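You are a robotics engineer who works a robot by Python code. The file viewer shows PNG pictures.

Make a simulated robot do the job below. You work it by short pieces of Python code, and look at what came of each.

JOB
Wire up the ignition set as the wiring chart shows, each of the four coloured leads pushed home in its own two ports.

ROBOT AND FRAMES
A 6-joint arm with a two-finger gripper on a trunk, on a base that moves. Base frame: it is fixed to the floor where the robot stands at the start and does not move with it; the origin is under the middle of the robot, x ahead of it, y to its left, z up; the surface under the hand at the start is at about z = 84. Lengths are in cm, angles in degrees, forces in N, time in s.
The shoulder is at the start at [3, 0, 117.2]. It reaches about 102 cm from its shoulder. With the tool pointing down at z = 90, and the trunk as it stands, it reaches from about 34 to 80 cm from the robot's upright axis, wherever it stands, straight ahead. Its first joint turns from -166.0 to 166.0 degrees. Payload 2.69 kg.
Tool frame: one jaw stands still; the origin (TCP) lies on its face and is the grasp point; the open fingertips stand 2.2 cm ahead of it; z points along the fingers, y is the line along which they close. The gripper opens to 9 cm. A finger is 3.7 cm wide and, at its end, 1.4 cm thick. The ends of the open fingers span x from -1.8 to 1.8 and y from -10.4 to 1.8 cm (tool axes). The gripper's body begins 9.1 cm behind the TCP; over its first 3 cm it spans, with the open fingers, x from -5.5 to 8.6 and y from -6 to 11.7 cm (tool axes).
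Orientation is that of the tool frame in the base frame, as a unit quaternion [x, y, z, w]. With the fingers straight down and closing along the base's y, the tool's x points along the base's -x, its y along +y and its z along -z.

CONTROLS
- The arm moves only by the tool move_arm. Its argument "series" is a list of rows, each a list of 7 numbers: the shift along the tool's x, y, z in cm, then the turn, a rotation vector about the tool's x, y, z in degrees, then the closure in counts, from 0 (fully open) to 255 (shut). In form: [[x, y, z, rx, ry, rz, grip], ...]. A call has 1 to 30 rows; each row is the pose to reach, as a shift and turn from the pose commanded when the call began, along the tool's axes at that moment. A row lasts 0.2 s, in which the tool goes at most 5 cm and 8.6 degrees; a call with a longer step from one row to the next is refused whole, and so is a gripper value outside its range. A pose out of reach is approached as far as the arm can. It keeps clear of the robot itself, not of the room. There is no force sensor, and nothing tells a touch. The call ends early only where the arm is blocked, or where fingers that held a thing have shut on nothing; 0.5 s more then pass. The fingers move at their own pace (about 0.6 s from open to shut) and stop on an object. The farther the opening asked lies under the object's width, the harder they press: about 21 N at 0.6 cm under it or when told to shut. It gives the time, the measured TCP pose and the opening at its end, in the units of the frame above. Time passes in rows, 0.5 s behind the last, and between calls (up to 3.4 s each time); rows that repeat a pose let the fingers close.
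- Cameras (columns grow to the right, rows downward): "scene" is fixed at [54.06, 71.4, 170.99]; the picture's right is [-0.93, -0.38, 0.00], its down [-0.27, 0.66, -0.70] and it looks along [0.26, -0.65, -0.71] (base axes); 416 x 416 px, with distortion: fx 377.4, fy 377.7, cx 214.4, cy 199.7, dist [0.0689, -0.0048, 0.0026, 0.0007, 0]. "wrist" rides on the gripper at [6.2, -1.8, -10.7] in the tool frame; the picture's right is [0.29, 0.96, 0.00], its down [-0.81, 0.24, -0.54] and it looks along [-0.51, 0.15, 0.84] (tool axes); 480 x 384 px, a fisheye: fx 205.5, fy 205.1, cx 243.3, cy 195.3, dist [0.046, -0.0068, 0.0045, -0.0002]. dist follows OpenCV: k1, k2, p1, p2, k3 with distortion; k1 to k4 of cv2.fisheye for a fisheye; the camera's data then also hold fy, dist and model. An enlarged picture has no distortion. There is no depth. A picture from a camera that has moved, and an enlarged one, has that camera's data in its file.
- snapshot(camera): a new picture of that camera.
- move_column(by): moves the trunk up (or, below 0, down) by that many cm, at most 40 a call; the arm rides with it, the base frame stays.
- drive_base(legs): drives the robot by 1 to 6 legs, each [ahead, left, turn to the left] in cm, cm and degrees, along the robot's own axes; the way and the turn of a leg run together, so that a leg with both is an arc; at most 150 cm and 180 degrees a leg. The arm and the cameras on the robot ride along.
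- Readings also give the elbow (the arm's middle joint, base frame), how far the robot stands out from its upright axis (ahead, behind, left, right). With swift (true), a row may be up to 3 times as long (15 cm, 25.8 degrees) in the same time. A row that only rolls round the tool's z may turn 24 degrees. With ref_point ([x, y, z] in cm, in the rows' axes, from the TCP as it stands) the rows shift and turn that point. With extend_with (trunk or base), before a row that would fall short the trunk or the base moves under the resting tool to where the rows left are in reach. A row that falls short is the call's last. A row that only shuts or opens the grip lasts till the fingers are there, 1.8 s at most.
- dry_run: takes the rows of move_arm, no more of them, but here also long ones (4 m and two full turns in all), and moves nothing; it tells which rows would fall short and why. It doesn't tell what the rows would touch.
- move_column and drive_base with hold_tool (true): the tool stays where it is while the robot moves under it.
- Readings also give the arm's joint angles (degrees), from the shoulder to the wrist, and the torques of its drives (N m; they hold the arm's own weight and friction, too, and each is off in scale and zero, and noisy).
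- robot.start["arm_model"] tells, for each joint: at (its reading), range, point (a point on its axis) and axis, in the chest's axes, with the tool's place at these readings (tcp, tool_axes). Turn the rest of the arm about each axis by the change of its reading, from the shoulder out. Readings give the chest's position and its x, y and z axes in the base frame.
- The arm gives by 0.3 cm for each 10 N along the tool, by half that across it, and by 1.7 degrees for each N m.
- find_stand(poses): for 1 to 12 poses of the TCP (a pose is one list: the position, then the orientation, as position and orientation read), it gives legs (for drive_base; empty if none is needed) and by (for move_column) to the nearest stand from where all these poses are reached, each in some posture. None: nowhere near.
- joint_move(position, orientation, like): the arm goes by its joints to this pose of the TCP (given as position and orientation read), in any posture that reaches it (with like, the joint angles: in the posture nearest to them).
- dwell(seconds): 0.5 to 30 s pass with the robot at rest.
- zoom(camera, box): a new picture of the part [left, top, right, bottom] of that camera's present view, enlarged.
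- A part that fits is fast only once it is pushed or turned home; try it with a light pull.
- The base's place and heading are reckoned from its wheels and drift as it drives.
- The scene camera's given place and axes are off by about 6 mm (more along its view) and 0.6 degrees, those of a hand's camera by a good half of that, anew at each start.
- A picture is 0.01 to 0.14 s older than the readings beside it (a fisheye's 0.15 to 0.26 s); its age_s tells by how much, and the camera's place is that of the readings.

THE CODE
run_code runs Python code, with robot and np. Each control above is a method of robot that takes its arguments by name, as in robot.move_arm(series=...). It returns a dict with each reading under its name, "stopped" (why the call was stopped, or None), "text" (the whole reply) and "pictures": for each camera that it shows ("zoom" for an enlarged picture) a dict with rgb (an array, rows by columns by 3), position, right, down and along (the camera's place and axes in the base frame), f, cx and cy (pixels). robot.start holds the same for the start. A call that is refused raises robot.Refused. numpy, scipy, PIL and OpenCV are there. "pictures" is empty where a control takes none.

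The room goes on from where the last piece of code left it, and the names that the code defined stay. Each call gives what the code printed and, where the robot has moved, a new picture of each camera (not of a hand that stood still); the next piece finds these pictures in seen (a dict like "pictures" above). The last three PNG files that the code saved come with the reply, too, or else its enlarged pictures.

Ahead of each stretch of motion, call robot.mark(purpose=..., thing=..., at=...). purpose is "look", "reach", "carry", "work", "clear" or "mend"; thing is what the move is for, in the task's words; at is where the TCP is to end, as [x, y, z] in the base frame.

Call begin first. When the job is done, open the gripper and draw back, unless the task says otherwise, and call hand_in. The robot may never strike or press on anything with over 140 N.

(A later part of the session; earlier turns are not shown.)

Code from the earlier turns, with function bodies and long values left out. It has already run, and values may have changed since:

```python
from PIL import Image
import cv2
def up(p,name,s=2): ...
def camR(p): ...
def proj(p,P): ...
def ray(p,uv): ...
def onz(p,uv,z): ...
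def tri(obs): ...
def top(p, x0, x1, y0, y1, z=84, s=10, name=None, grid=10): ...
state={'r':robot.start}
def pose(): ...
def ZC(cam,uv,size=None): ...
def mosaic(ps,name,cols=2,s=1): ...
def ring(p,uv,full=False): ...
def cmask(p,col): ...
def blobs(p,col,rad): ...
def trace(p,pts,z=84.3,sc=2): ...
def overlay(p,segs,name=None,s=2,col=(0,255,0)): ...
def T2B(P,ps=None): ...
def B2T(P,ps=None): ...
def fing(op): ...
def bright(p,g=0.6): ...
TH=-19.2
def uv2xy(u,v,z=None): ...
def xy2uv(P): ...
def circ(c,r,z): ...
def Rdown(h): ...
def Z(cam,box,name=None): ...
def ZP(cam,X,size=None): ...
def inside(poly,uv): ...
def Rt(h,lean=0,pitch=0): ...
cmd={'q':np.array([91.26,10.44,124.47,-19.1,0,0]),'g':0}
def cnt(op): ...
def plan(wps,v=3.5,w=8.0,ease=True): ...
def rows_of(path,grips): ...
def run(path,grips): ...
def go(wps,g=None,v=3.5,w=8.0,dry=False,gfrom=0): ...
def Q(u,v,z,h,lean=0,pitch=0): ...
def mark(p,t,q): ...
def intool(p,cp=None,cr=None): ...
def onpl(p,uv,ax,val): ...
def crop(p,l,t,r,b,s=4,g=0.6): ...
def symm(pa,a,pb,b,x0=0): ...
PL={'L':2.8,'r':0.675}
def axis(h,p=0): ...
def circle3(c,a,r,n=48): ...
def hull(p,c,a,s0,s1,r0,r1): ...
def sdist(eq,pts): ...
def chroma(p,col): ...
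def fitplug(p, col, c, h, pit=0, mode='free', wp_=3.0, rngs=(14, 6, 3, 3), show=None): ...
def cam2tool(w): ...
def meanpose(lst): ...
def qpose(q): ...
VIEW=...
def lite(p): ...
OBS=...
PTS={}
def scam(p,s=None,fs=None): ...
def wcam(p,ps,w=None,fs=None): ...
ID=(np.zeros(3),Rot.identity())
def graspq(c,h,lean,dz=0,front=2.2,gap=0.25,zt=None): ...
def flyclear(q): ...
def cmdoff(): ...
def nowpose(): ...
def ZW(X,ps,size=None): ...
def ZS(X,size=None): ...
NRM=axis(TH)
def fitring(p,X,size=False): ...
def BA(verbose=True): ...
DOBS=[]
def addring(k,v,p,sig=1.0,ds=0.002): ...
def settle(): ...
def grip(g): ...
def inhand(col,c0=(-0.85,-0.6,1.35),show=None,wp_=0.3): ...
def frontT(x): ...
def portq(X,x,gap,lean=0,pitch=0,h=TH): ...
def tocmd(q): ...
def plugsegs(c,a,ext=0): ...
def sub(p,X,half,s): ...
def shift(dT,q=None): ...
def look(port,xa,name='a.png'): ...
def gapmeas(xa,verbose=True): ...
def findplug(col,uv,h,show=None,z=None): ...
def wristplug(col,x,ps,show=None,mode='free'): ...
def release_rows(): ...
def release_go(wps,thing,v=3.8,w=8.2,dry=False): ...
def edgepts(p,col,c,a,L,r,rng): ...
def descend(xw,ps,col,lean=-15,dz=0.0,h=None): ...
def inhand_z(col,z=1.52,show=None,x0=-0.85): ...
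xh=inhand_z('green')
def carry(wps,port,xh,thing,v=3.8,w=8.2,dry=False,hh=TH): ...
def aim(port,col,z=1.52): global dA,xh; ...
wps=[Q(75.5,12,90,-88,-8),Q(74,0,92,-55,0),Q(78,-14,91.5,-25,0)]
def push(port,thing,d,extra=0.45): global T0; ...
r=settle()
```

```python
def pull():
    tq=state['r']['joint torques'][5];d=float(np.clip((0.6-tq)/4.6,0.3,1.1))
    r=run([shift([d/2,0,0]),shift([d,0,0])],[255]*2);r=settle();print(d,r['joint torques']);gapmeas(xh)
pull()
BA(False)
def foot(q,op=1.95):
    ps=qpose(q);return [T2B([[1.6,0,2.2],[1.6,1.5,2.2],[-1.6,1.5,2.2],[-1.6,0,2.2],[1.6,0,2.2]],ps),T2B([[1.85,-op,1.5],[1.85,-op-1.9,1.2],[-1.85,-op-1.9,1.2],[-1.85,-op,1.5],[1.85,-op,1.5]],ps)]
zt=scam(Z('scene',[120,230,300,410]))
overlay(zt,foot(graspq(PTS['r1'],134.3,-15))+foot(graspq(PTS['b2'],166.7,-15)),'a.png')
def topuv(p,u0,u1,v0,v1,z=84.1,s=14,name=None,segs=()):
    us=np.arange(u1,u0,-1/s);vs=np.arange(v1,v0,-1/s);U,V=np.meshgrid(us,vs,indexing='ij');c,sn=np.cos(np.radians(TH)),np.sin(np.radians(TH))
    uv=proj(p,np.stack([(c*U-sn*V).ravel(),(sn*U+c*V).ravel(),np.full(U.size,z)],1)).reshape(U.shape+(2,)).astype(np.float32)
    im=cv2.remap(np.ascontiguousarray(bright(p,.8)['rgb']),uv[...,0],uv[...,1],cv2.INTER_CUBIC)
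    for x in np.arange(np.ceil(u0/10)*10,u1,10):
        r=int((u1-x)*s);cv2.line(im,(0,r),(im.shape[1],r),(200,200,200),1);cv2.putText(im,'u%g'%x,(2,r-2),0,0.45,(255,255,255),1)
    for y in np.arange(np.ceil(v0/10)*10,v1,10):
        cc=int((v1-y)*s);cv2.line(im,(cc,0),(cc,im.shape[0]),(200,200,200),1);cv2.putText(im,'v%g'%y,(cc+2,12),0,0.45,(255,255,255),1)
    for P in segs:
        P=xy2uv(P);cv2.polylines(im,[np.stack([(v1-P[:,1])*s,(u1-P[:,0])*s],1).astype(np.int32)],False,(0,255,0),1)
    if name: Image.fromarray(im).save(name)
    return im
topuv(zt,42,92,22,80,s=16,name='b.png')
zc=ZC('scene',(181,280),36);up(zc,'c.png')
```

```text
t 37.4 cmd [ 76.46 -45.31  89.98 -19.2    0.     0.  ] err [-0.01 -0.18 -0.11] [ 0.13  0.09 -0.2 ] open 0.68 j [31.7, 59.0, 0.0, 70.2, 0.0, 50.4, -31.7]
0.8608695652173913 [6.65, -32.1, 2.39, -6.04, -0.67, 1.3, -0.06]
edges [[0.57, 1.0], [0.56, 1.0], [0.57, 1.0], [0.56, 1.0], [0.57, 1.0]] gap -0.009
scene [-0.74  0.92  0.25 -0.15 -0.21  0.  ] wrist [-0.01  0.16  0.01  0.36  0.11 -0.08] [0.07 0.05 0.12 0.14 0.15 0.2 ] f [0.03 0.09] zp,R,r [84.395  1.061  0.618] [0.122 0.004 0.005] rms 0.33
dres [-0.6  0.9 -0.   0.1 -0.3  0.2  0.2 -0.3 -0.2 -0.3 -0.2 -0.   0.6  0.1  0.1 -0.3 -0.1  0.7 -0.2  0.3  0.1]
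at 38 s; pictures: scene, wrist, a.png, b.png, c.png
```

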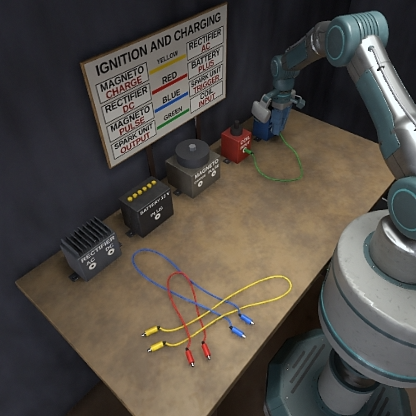

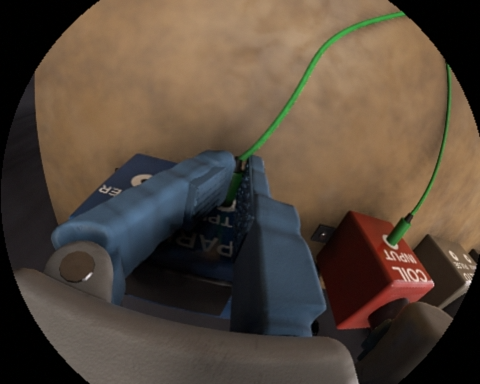

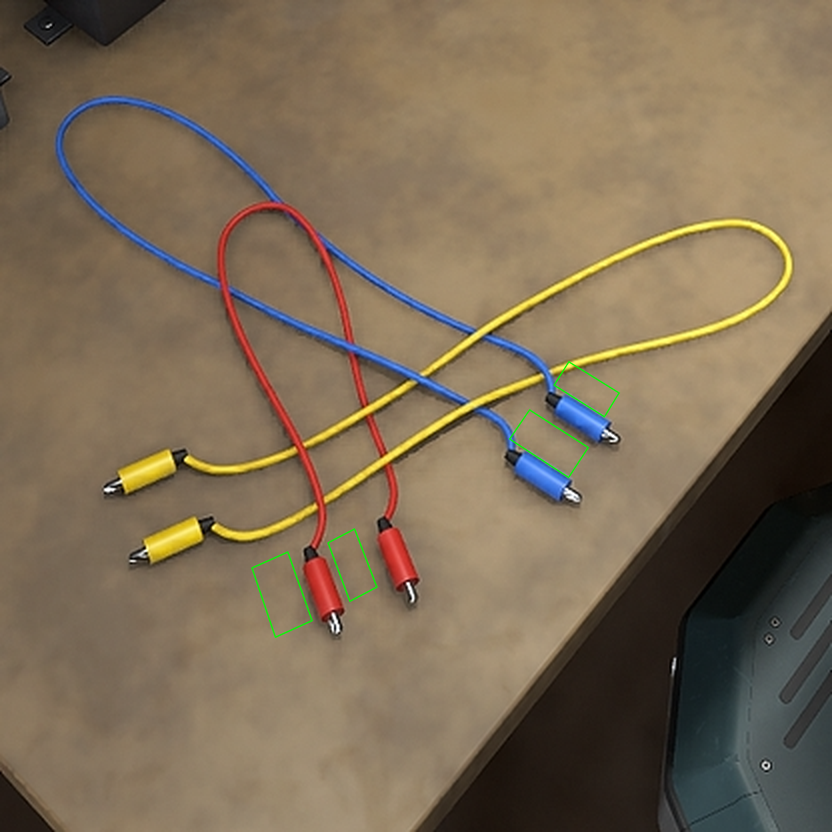

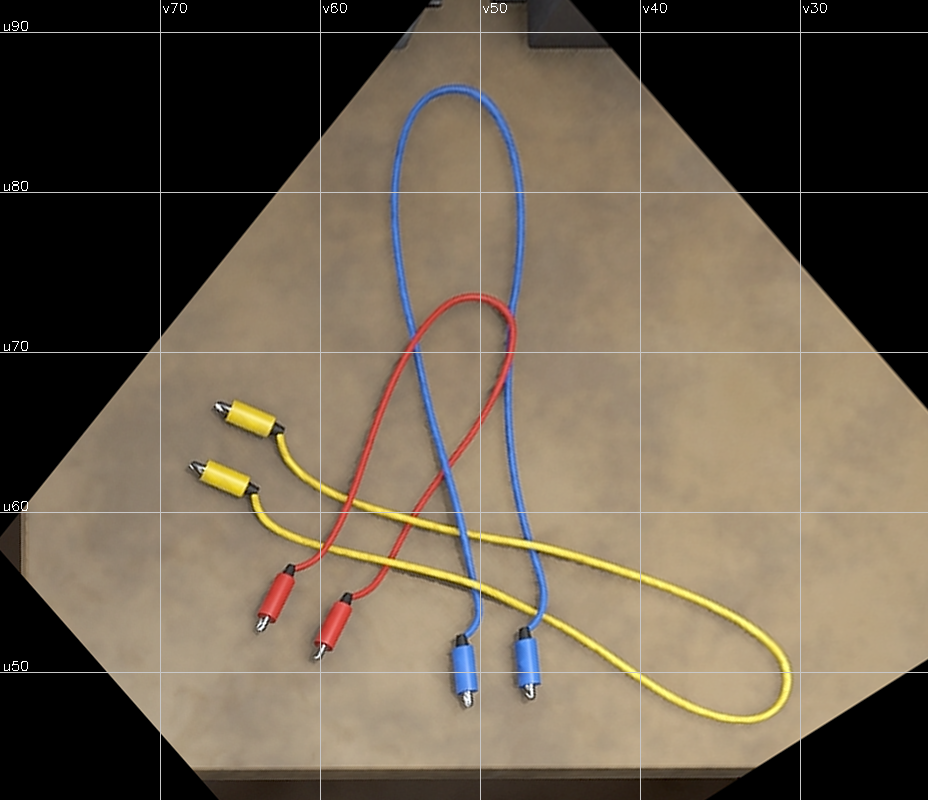

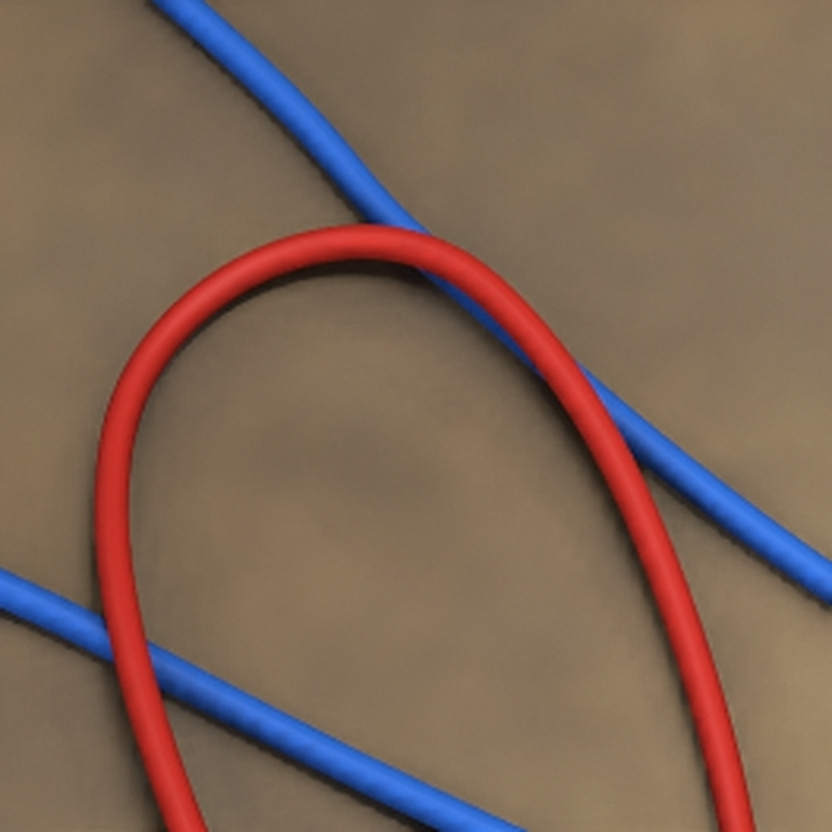

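```python
qg=tocmd(graspq(PTS['r1'],134.3,-15));qa=qg.copy();qa[2]+=2.2
wps=[Q(80,-12,97,-8,0),Q(64,35,99,85,-7),Q(56,59,93,129,-14),qa]
release_go(wps+[qg],'green lead',dry=True)
release_go(wps,'green lead')
mark('reach','red lead',qg)
r=go(wps,v=4.6);settle();ps=nowpose()
sh=[];x0=np.r_[PTS['r1'],134.3];xw=wristplug('red',x0,ps,sh,'free');xw=wristplug('red',x0,ps,sh,'z');print(xy2uv(PTS['r1']))
x2=wristplug('red',np.r_[PTS['r2'],134.3],ps,sh,'free') if False else None
sh.append(ZS(PTS['OUTPUT']-2*NRM,36)['rgb']);mosaic(sh,'a.png',cols=3)
```

```text
27 every row is in reach
t 40.2 cmd [ 75.99 -44.83  92.58 -19.2    0.     0.  ] err [-0.17  0.08  0.21] [ 0.28  0.3  -0.2 ] open 1.94 j [31.6, 55.5, 0.0, 72.7, -0.5, 51.7, -31.3]
t 45.0 cmd [ 72.73  40.61  88.09 134.3  -15.     0.  ] err [-0.35  0.15  0.23] [-0.29 -0.17  0.01] open 1.94 j [-59.1, 49.5, 0.0, 97.0, -1.4, 48.6, -93.1]
wrist [54.29 62.8  84.41] [134.6  -0.1] 0.22 92
wrist [54.28 62.8  84.39] [134.6  -0. ] 0.23 92
[54.50323706 62.8457569  84.3895169 ]
at 46 s; pictures: scene, wrist, a.png
```

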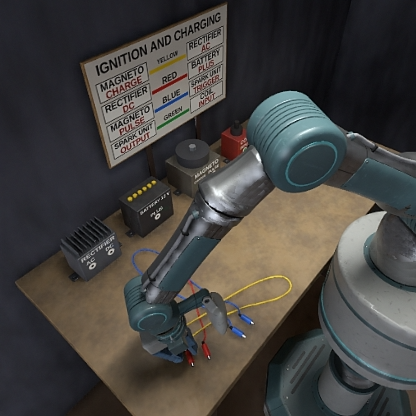

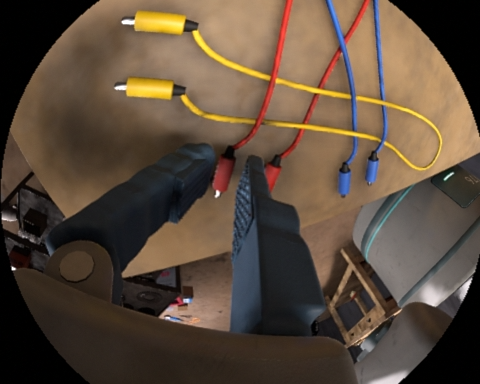

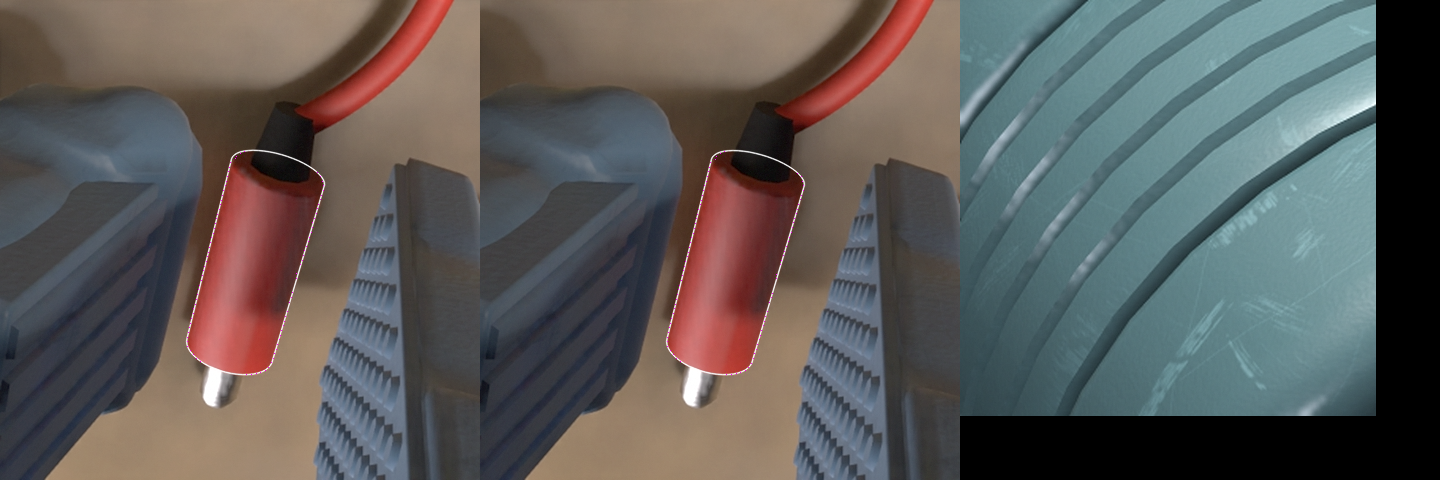

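```python
VIEW[30]=ps
for k,col,h in[('r1','red',134.5),('y2','yellow',47.8),('y1','yellow',47.8),('b1','blue',167),('b2','blue',166.7)]:
    p=ZW(PTS[k],ps);x,e,n=fitplug(p,col,PTS[k],h,mode='free' if k=='r1' else 'z',rngs=(20,10,5,3));print(k,xy2uv(x[:3]).round(2),xy2uv(PTS[k]).round(2),x[3].round(1),round(e,2),n)
    if n>60: OBS.append((k,30,lite(p),proj(p,x[:3])[0],1.2))
    if k=='r1': DOBS.append((k,30,np.linalg.norm(x[:3]-p['position'])/x[6],.004))
xh=descend(xw,ps,'red')
BA(False)
```

```text
r1 [54.29 62.8  84.41] [54.5  62.85 84.39] 134.6 0.22 92
y2 [61.77 66.01 84.4 ] [61.97 66.06 84.4 ] 47.6 0.27 97
y1 [65.52 64.41 84.4 ] [65.68 64.47 84.4 ] 47.7 0.14 92
b1 [49.77 51.04 84.4 ] [50.05 51.1  84.4 ] 167.1 0.23 87
b2 [50.2  47.15 84.4 ] [50.49 47.21 84.4 ] 166.6 0.18 85
d [-0.29 -0.16 -2.28  0.26  0.    0.  ]
t 47.3 cmd [ 72.44  40.45  85.81 134.56 -15.     0.  ] err [-0.16  0.25  0.37] [-0.09 -0.01 -0.23] open 0.83 j [-59.3, 51.6, 0.0, 97.1, -1.7, 46.1, -93.1]
[1.15, -23.47, 1.76, -3.59, 0.59, 0.63, -0.12]
in hand [ -0.7   -0.63   1.4  179.12   0.11] 0.34 21
plug z 84.51986682403708
scene [-0.9   0.95  0.31 -0.16 -0.2   0.1 ] wrist [-0.01  0.13 -0.04  0.36  0.15 -0.25] [0.06 0.04 0.09 0.12 0.14 0.16] f [0.02 0.05] zp,R,r [84.45   1.062  0.617] [0.106 0.003 0.003] rms 0.33
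dres [-0.6  0.9  0.   0.1 -0.3  0.2  0.2 -0.3 -0.3 -0.3 -0.2 -0.   0.6  0.1  0.1 -0.3 -0.1  0.8 -0.2  0.2  0.1  0. ]
at 47 s; pictures: scene, wrist, a.png
```

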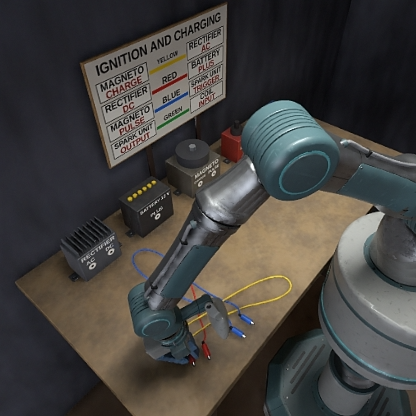

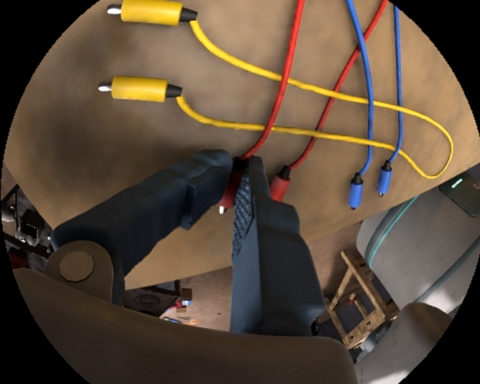

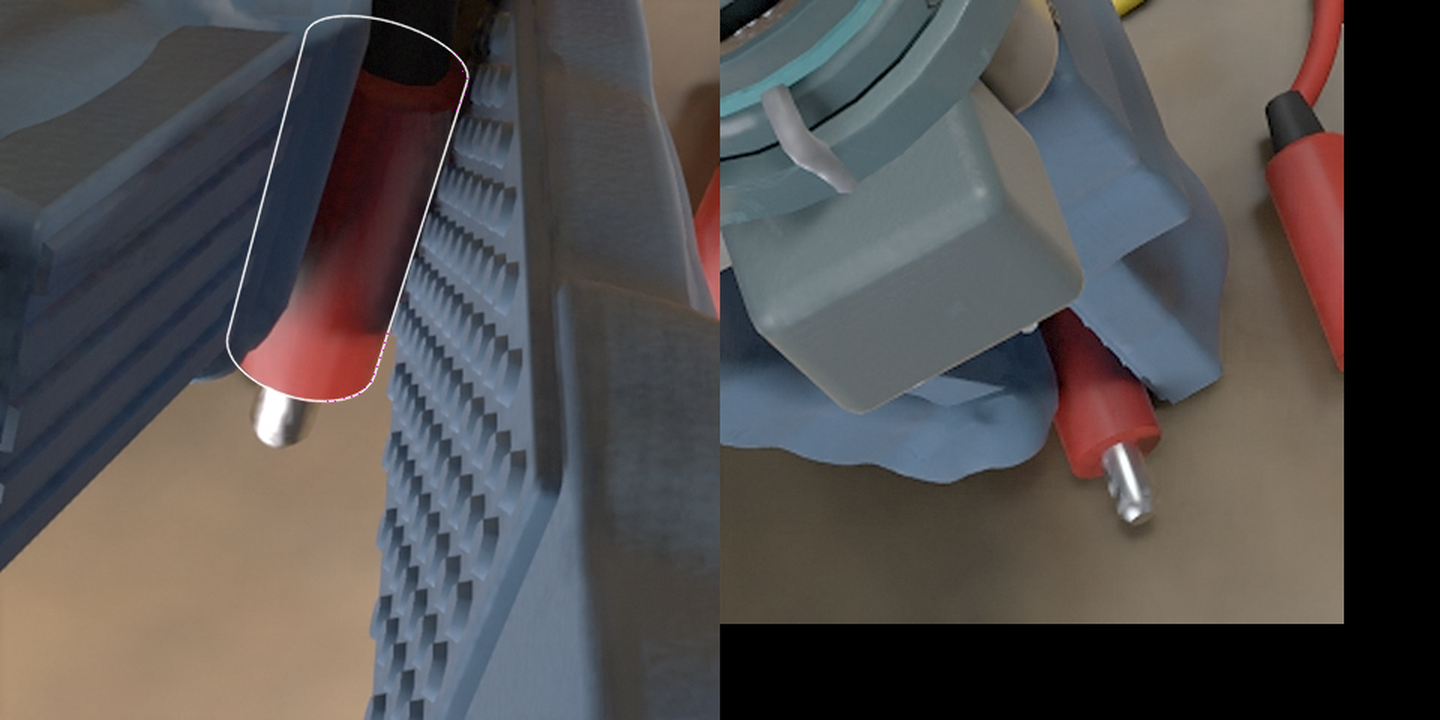

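```python
wps=[Q(57,61,94,120,-8),Q(64,54,114,65,0),Q(67,50,131,20,0)]
go(wps+[Q(69,47,137,0),Q(72,35,137,-19)],dry=True)
mark('carry','red lead',wps[-1])
r=go(wps,v=3.5);settle();ps=nowpose()
def views(c=(60,54),size=150,ssz=170):
    ps=nowpose();X=uv2xy(c[0],c[1],85)
    a=ZS(X,ssz);up(bright(a,.8),'a.png');b=ZW(X,ps,size);up(bright(b,.8),'b.png');return a,b
va,vb=views()
```

```text
23 every row is in reach
t 51.9 cmd [ 79.72  25.18 131.    20.     0.     0.  ] err [-0.17 -0.04  0.11] [-0.21  0.54 -0.15] open 0.83 j [-39.2, 11.7, 0.0, 85.9, 0.2, 82.8, 0.0]
at 52 s; pictures: scene, wrist, a.png, b.png
```

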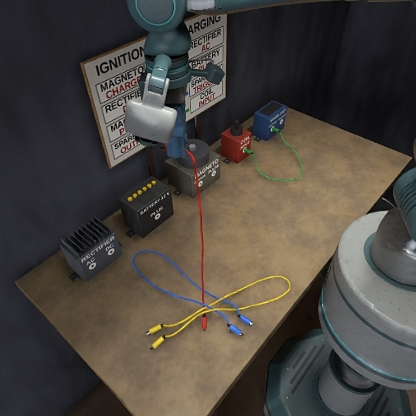

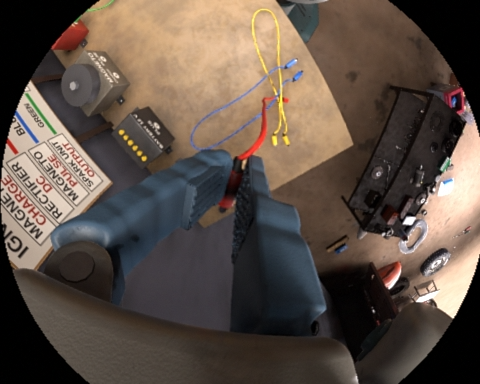

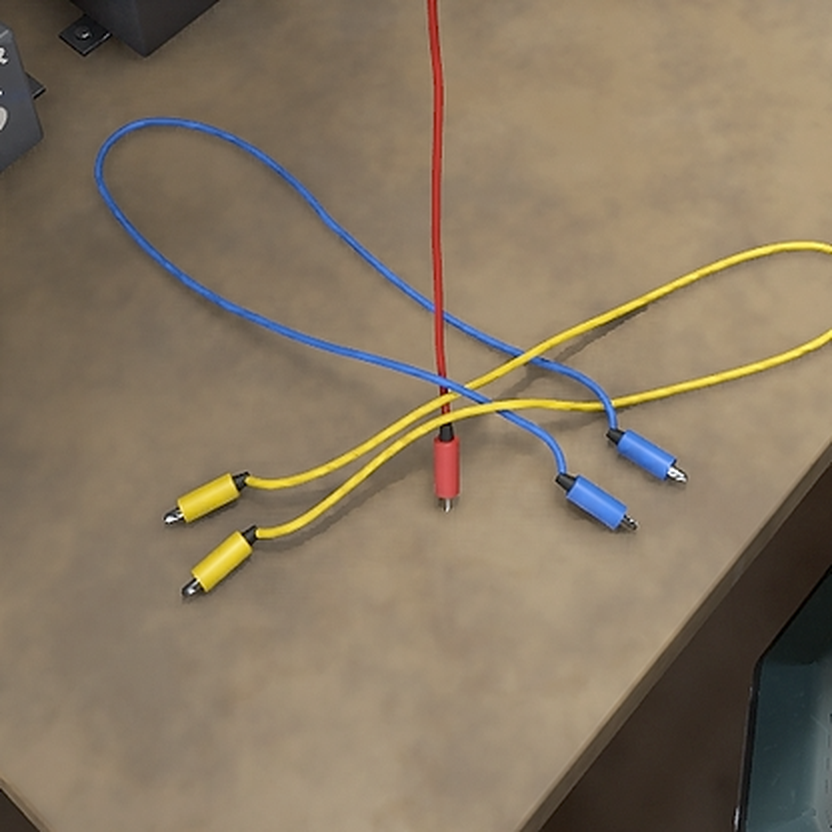

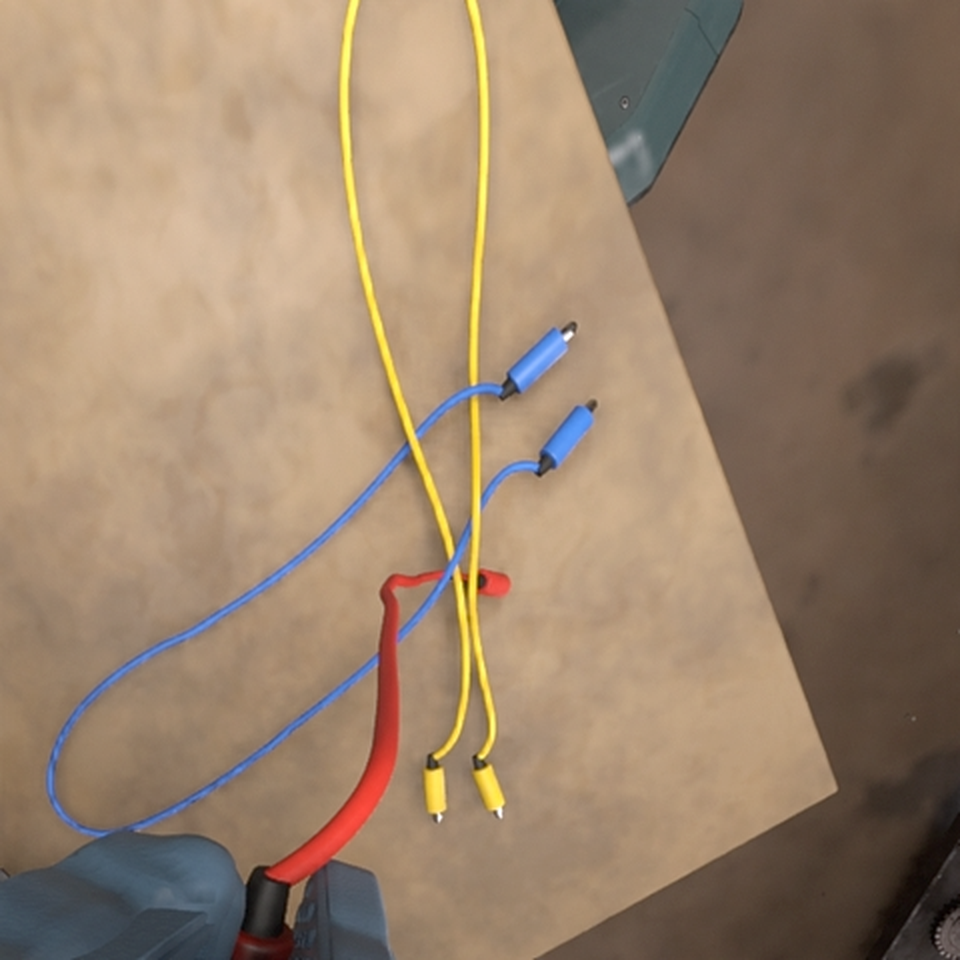

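```python
X,res=tri([(va,np.array([447,467])/2),(vb,np.array([495,583])/2)]);print(xy2uv(X),res)
X,res=tri([(va,np.array([443,383])/2),(vb,np.array([451,577])/2)]);print(xy2uv(X),res)
q=Q(69,47,136,3);mark('carry','red lead',q)
r=go([q],v=2.5);settle();va,vb=views((62,52),130,140)
```

```text
[56.77016693 55.16554191 86.20544844] [0.03 0.03]
[58.85547878 53.10641931 89.09297053] [0.02 0.02]
t 53.4 cmd [ 80.62  21.69 136.     3.     0.     0.  ] err [-0.21 -0.29  0.18] [-0.    0.11 -0.09] open 0.83 j [-35.0, 11.2, 0.0, 78.7, 0.0, 90.1, 12.7]
at 55 s; pictures: scene, wrist, a.png, b.png
```

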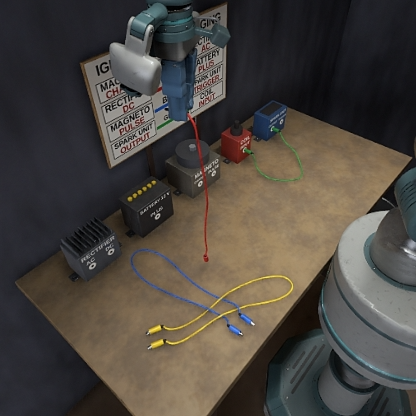

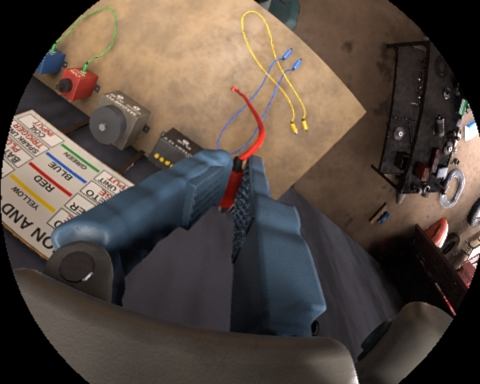

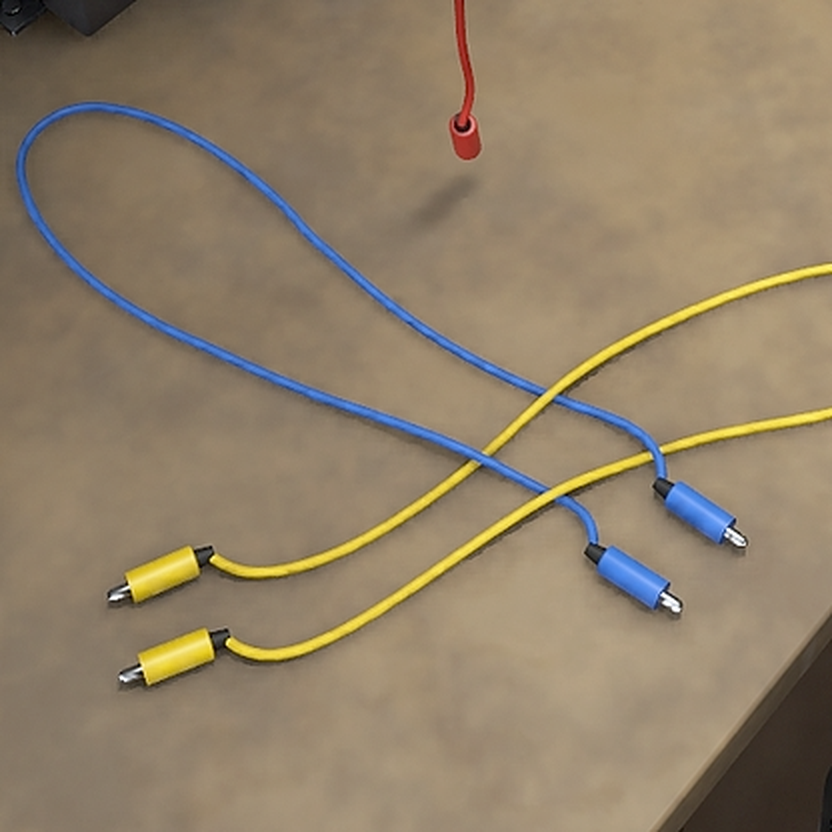

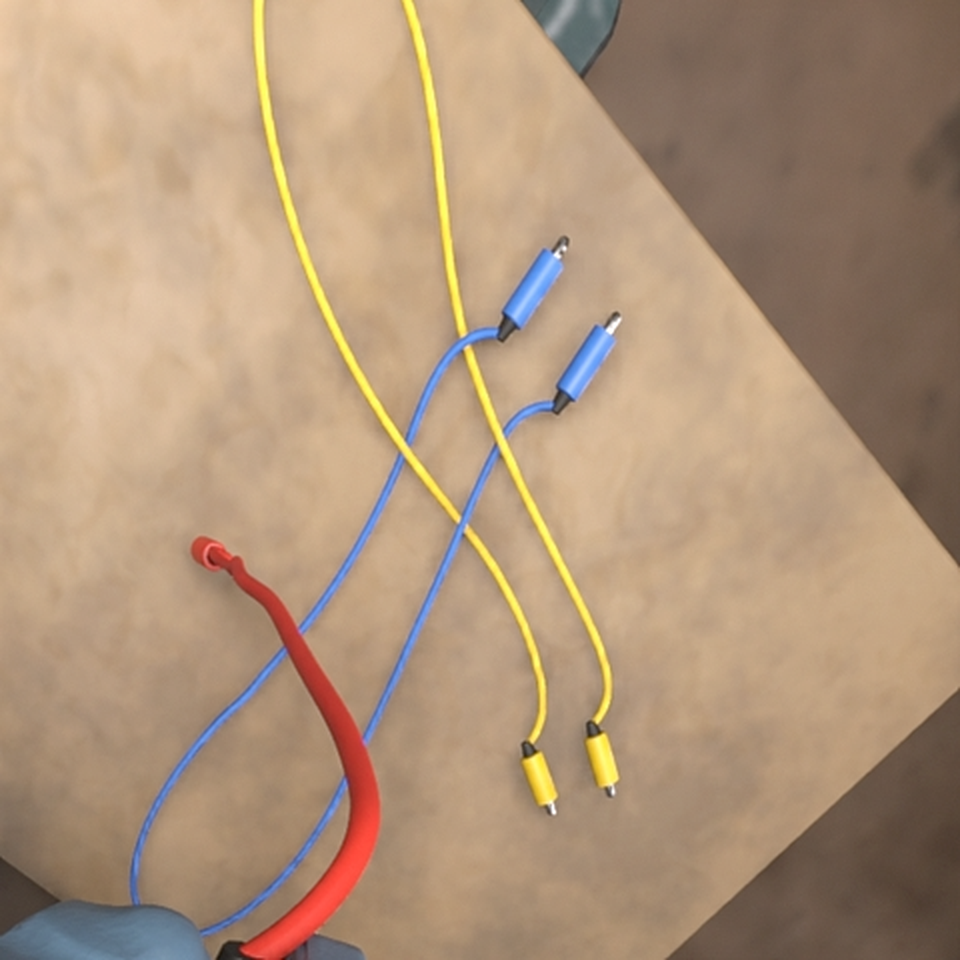

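```python
q=Q(73,24,134.5,-19.2);mark('carry','red lead',q)
path=[cmd['q']+(q-cmd['q'])*s for s in np.cumsum([.5,1,1,1,1,1,1,.5])/7]
r=run(path,[255]*len(path));settle();ps=nowpose()
xh=inhand_z('red',1.42,None,-0.72)
va,vb=views((71,25),130,140)
print(blobs(va,'red',9),blobs(vb,'red',11))
```

```text
t 57.7 cmd [ 76.83  -1.34 134.5  -19.2    0.     0.  ] err [-0.38  0.13  0.27] [ 0.38  0.17 -0.2 ] open 0.83 j [-7.3, 4.1, 0.0, 89.8, -0.3, 86.0, 7.2]
in hand [ -0.73  -0.61   1.42 180.25   0.  ] 0.29 45 open 0.83
[(array([204.1,   9.5]), np.int32(1374)), (array([253.3, 160.4]), np.int32(245))] [(array([184.5, 255.5]), np.int32(274)), (array([247.6, 404.5]), np.int32(2941))]
at 59 s; pictures: scene, wrist, a.png, b.png
```

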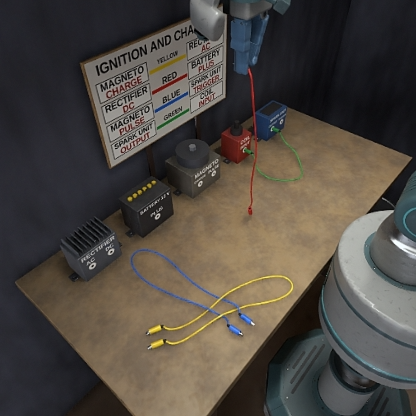

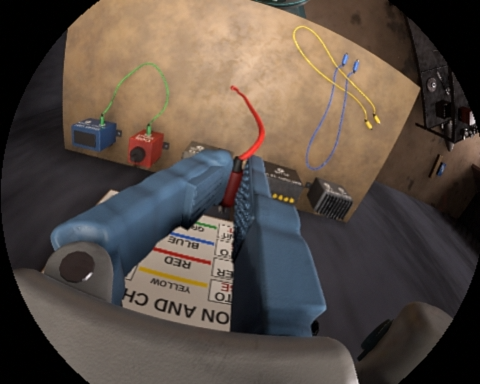

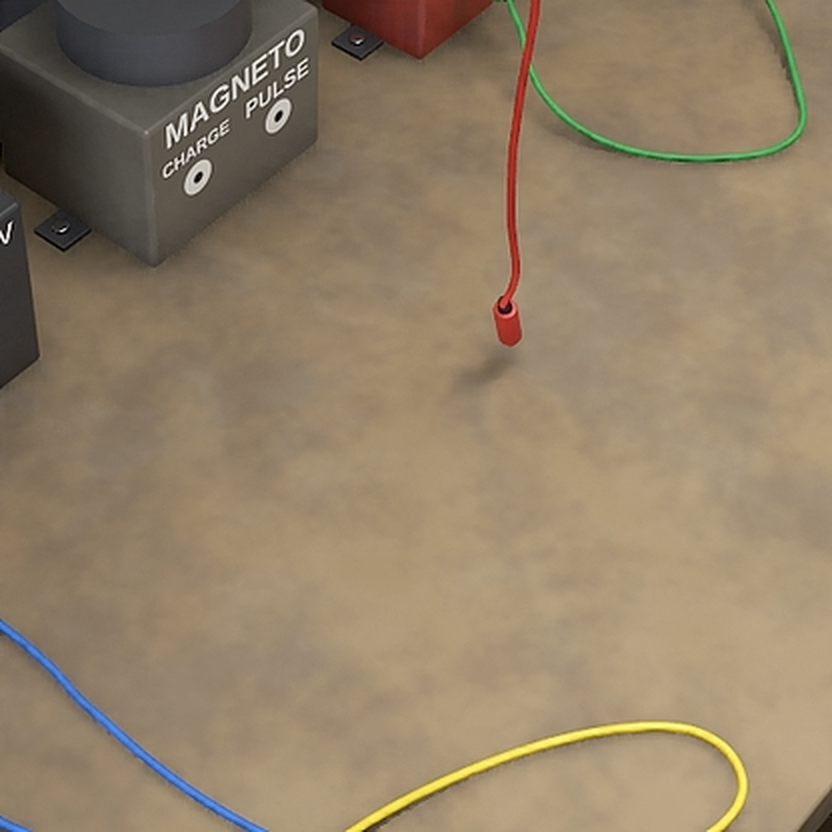

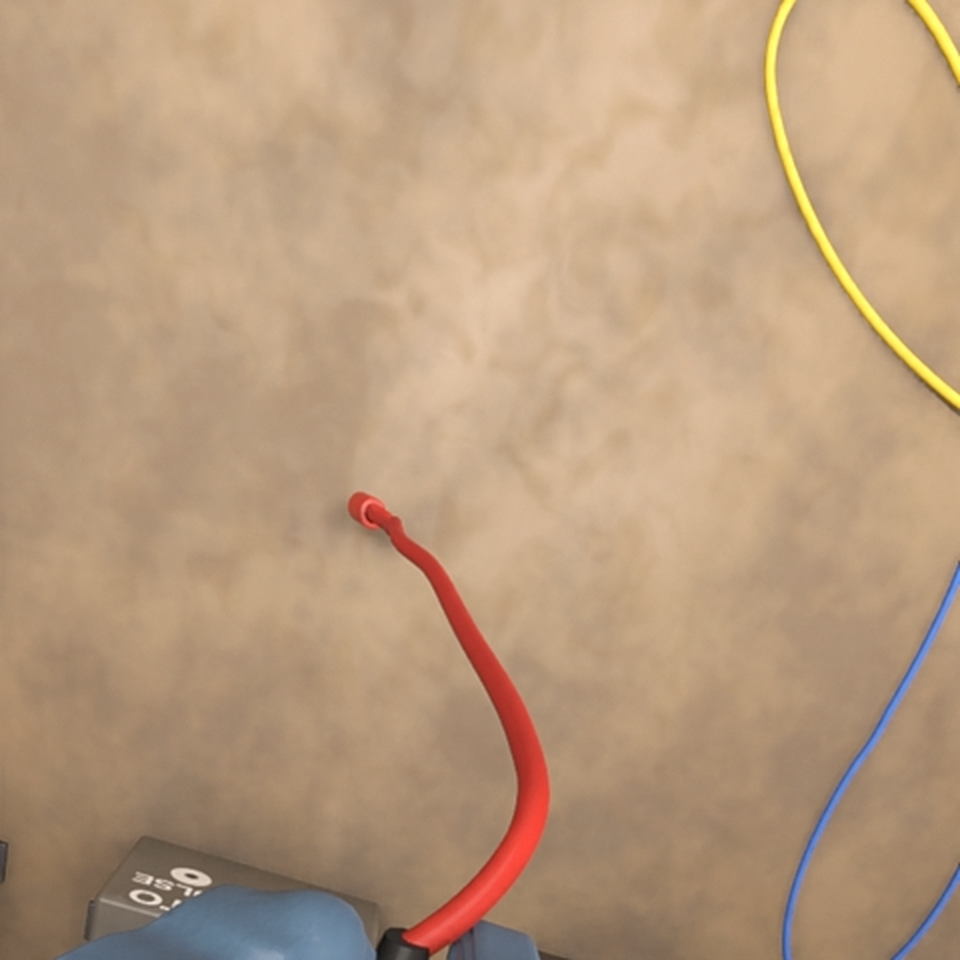

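```python
X,res=tri([(va,(253.3,160.4)),(vb,(184.5,255.5))]);print(xy2uv(X),res)
wps=[Q(74,28,130,-19.2),Q(77,41,118,-19.2),Q(80.5,54,101,-19.2),Q(83,57.6,92.5,-19.2)]
carry(wps,'DC',xh,'red lead',dry=True)
carry(wps,'DC',xh,'red lead',v=3.6)
aim('DC','red',1.42)
up(ZS(uv2xy(72,38,85),170),'b.png')
```

```text
[69.75385529 19.86559832 88.78261098] [0.1 0.1]
18 every row is in reach
t 67.1 cmd [ 99.2   27.21  89.53 -19.2    0.     0.  ] err [-0.36 -0.16  0.04] [ 0.26  0.19 -0.2 ] open 0.83 j [-35.3, 59.6, 0.0, 69.8, -0.3, 50.6, 35.4]
in hand [ -0.72  -0.61   1.42 180.46   0.  ] 0.34 40 open 0.83
[88.78 57.68 88.45] [88.81 57.62 88.26] 0.18 d [-2.22  0.18 -0.29]
at 68 s; pictures: scene, wrist, a.png, b.png
```

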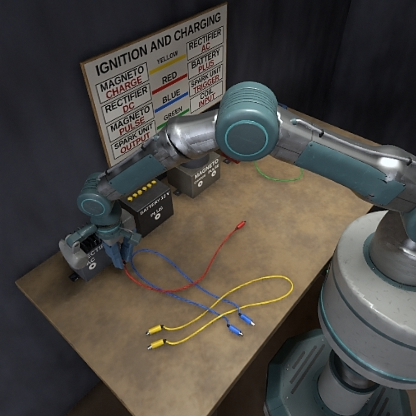

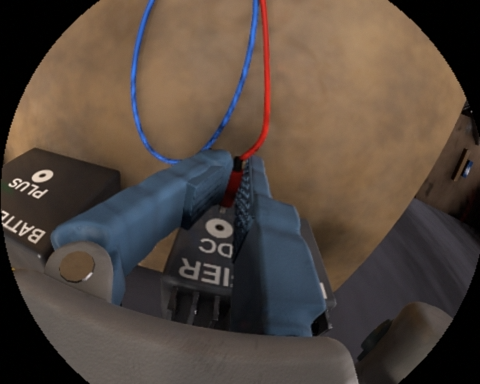

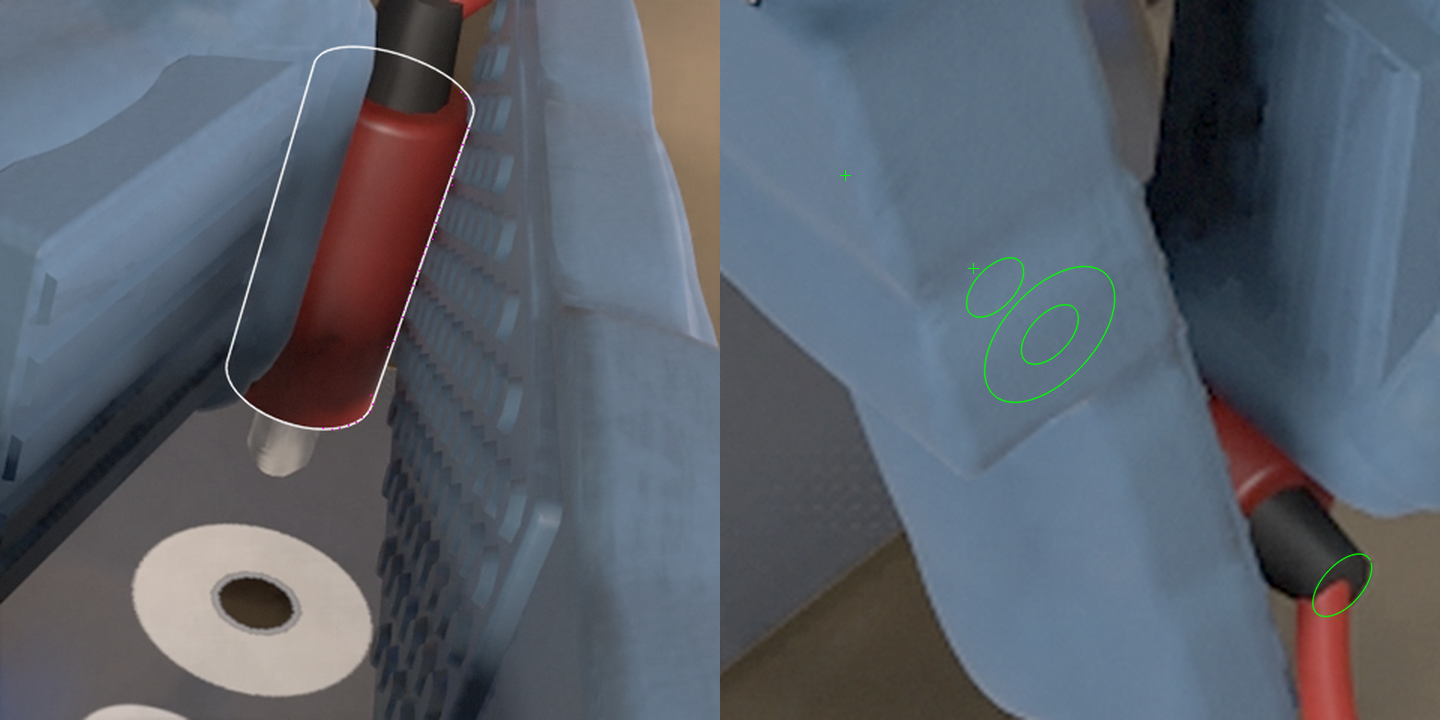

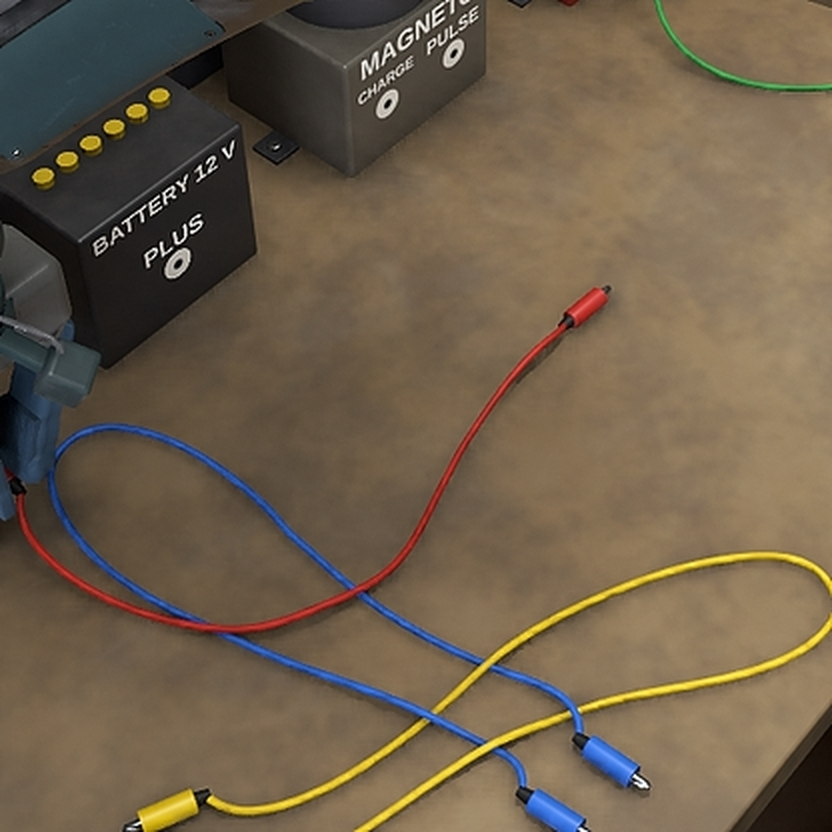

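```python
push('DC','red lead',np.array([dA[0],dA[1],dA[2]-0.03]),0.7)
```

```text
t 69.0 cmd [102.02  26.42  89.85 -19.2    0.     0.  ] err [-1.11  0.11  0.09] [0.4  0.98 0.03] open 0.83 j [-34.1, 63.0, 0.0, 61.9, 0.4, 55.8, 33.9]
[1.77, -31.81, 1.78, -8.15, 0.39, 0.04, -0.04] [11.6, -34.45, 2.35, -15.51, -2.11, -4.14, -0.13]
edges [[0.64, 1.0], [0.59, 1.0], [0.58, 1.0], [0.59, 1.0], [0.59, 1.0]] gap -0.027
at 70 s; pictures: scene, wrist, a.png
```

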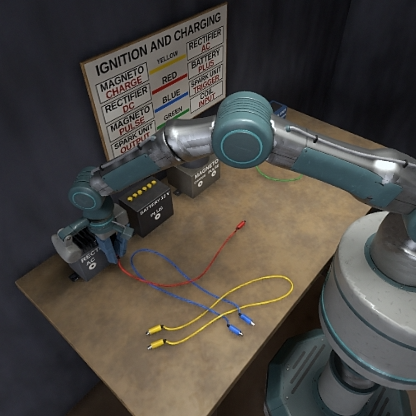

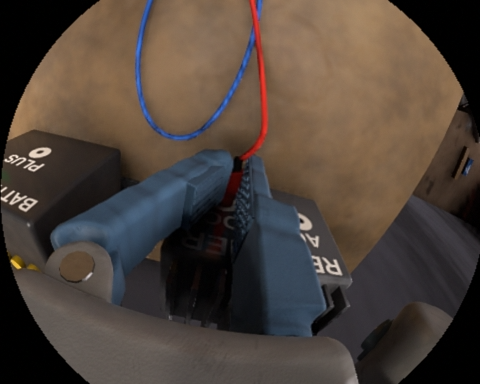

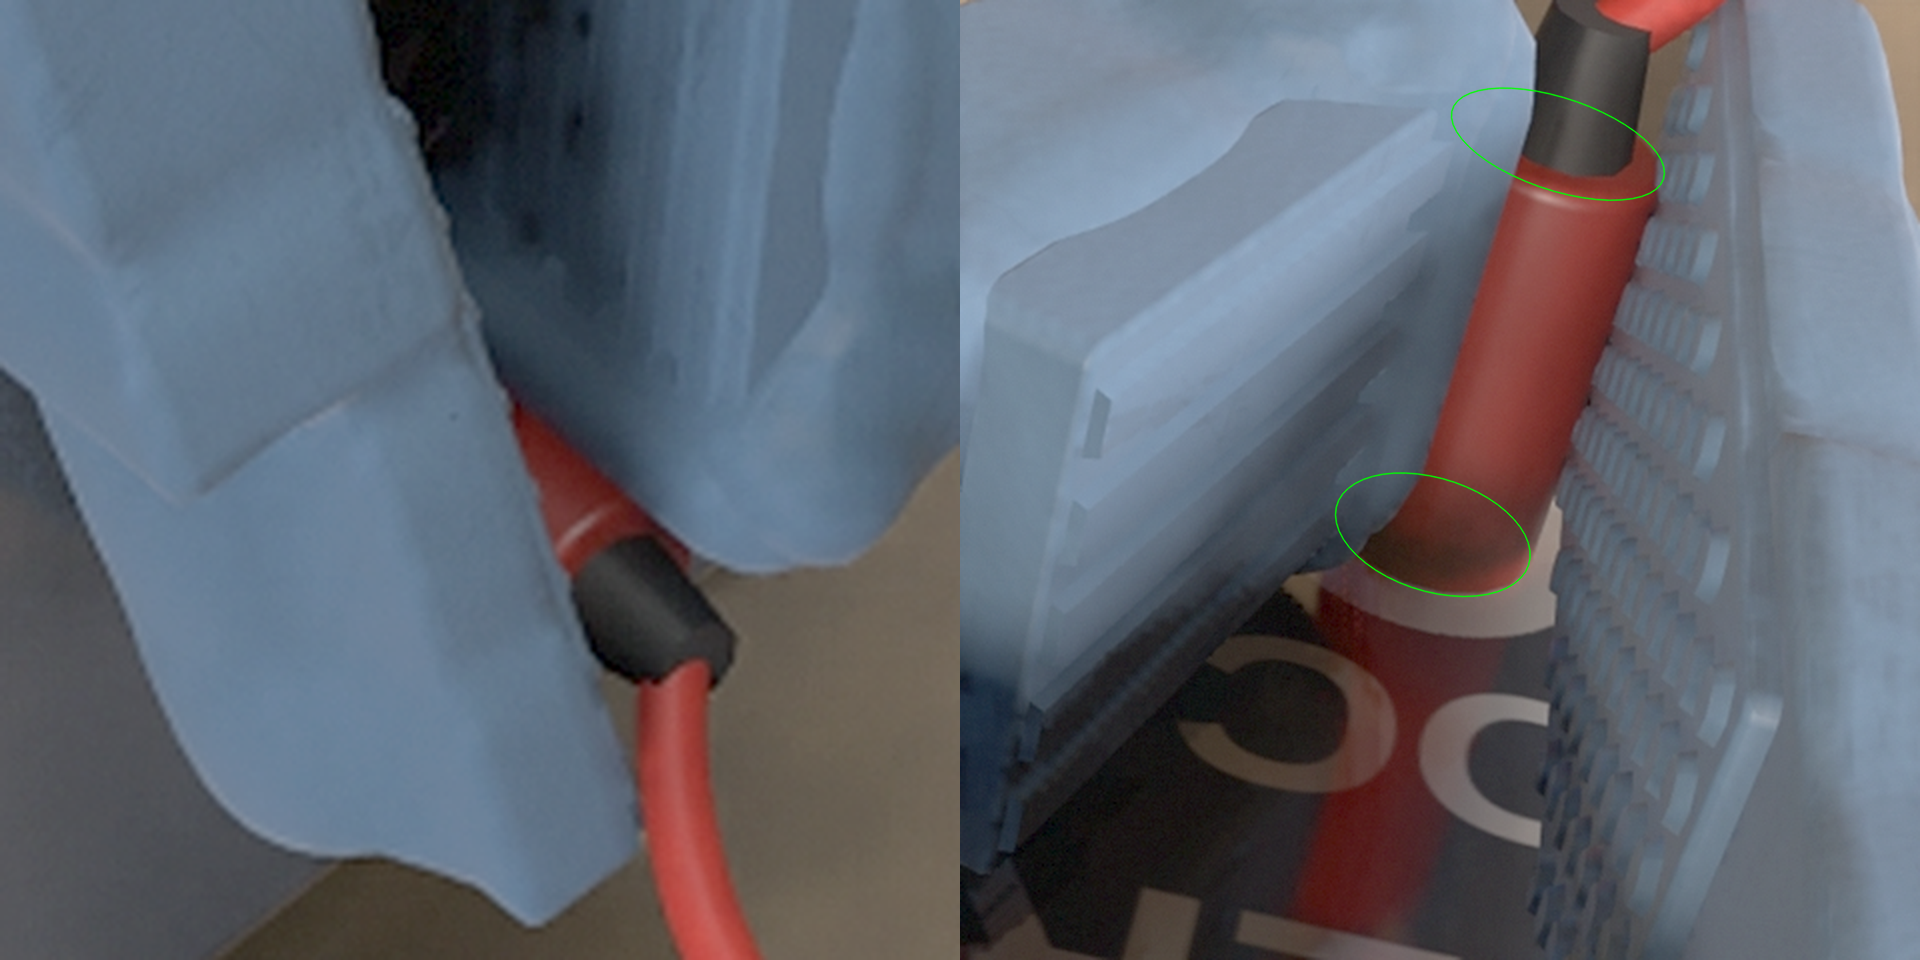

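```python
def pull(k=5.3):
    tq=state['r']['joint torques'][5];d=float(np.clip((0.55-tq)/k,0.3,1.0))
    r=run([shift([d/2,0,0]),shift([d,0,0])],[255]*2);r=settle();print(d,r['joint torques']);gapmeas(xh)
pull()
BA(False)
sh=[];xs=findplug('red',(240,226),-108,sh);mosaic(sh,'a.png')
qg=tocmd(graspq(xs[:3],xs[3],-15,front=2.3));qa=qg.copy();qa[2]+=2.2;print(qg,xy2uv(qg[:3]))
```

```text
t 70.3 cmd [101.18  26.71  89.85 -19.2    0.     0.  ] err [-0.29 -0.18  0.06] [ 0.04  0.23 -0.2 ] open 0.83 j [-34.3, 62.0, 0.0, 63.8, 0.1, 54.2, 34.3]
0.8849056603773584 [1.53, -32.72, 2.12, -7.96, 0.34, 0.35, -0.02]
edges [[0.66, 1.02], [0.6, 1.02], [0.6, 1.02], [0.6, 1.02], [0.6, 1.02]] gap -0.018
scene [-0.98  0.96  0.33 -0.15 -0.25  0.1 ] wrist [-0.    0.12 -0.04  0.33  0.13 -0.23] [0.05 0.04 0.08 0.12 0.14 0.14] f [0.03 0.01] zp,R,r [84.479  1.062  0.617] [0.102 0.003 0.003] rms 0.34
dres [-0.6  0.9 -0.   0.  -0.3  0.1  0.1 -0.4 -0.3 -0.3 -0.2 -0.   0.5  0.   0.1 -0.3 -0.1  0.8 -0.2  0.2  0.1  0.   0.2]
scene [70.14 24.43 84.48] -108.4 0.06 94
[  75.28965738    0.6976788    85.92092578 -108.35500231  -15.            0.        ] [70.87233007 25.41912853 85.92092578]
at 71 s; pictures: scene, wrist, a.png
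```

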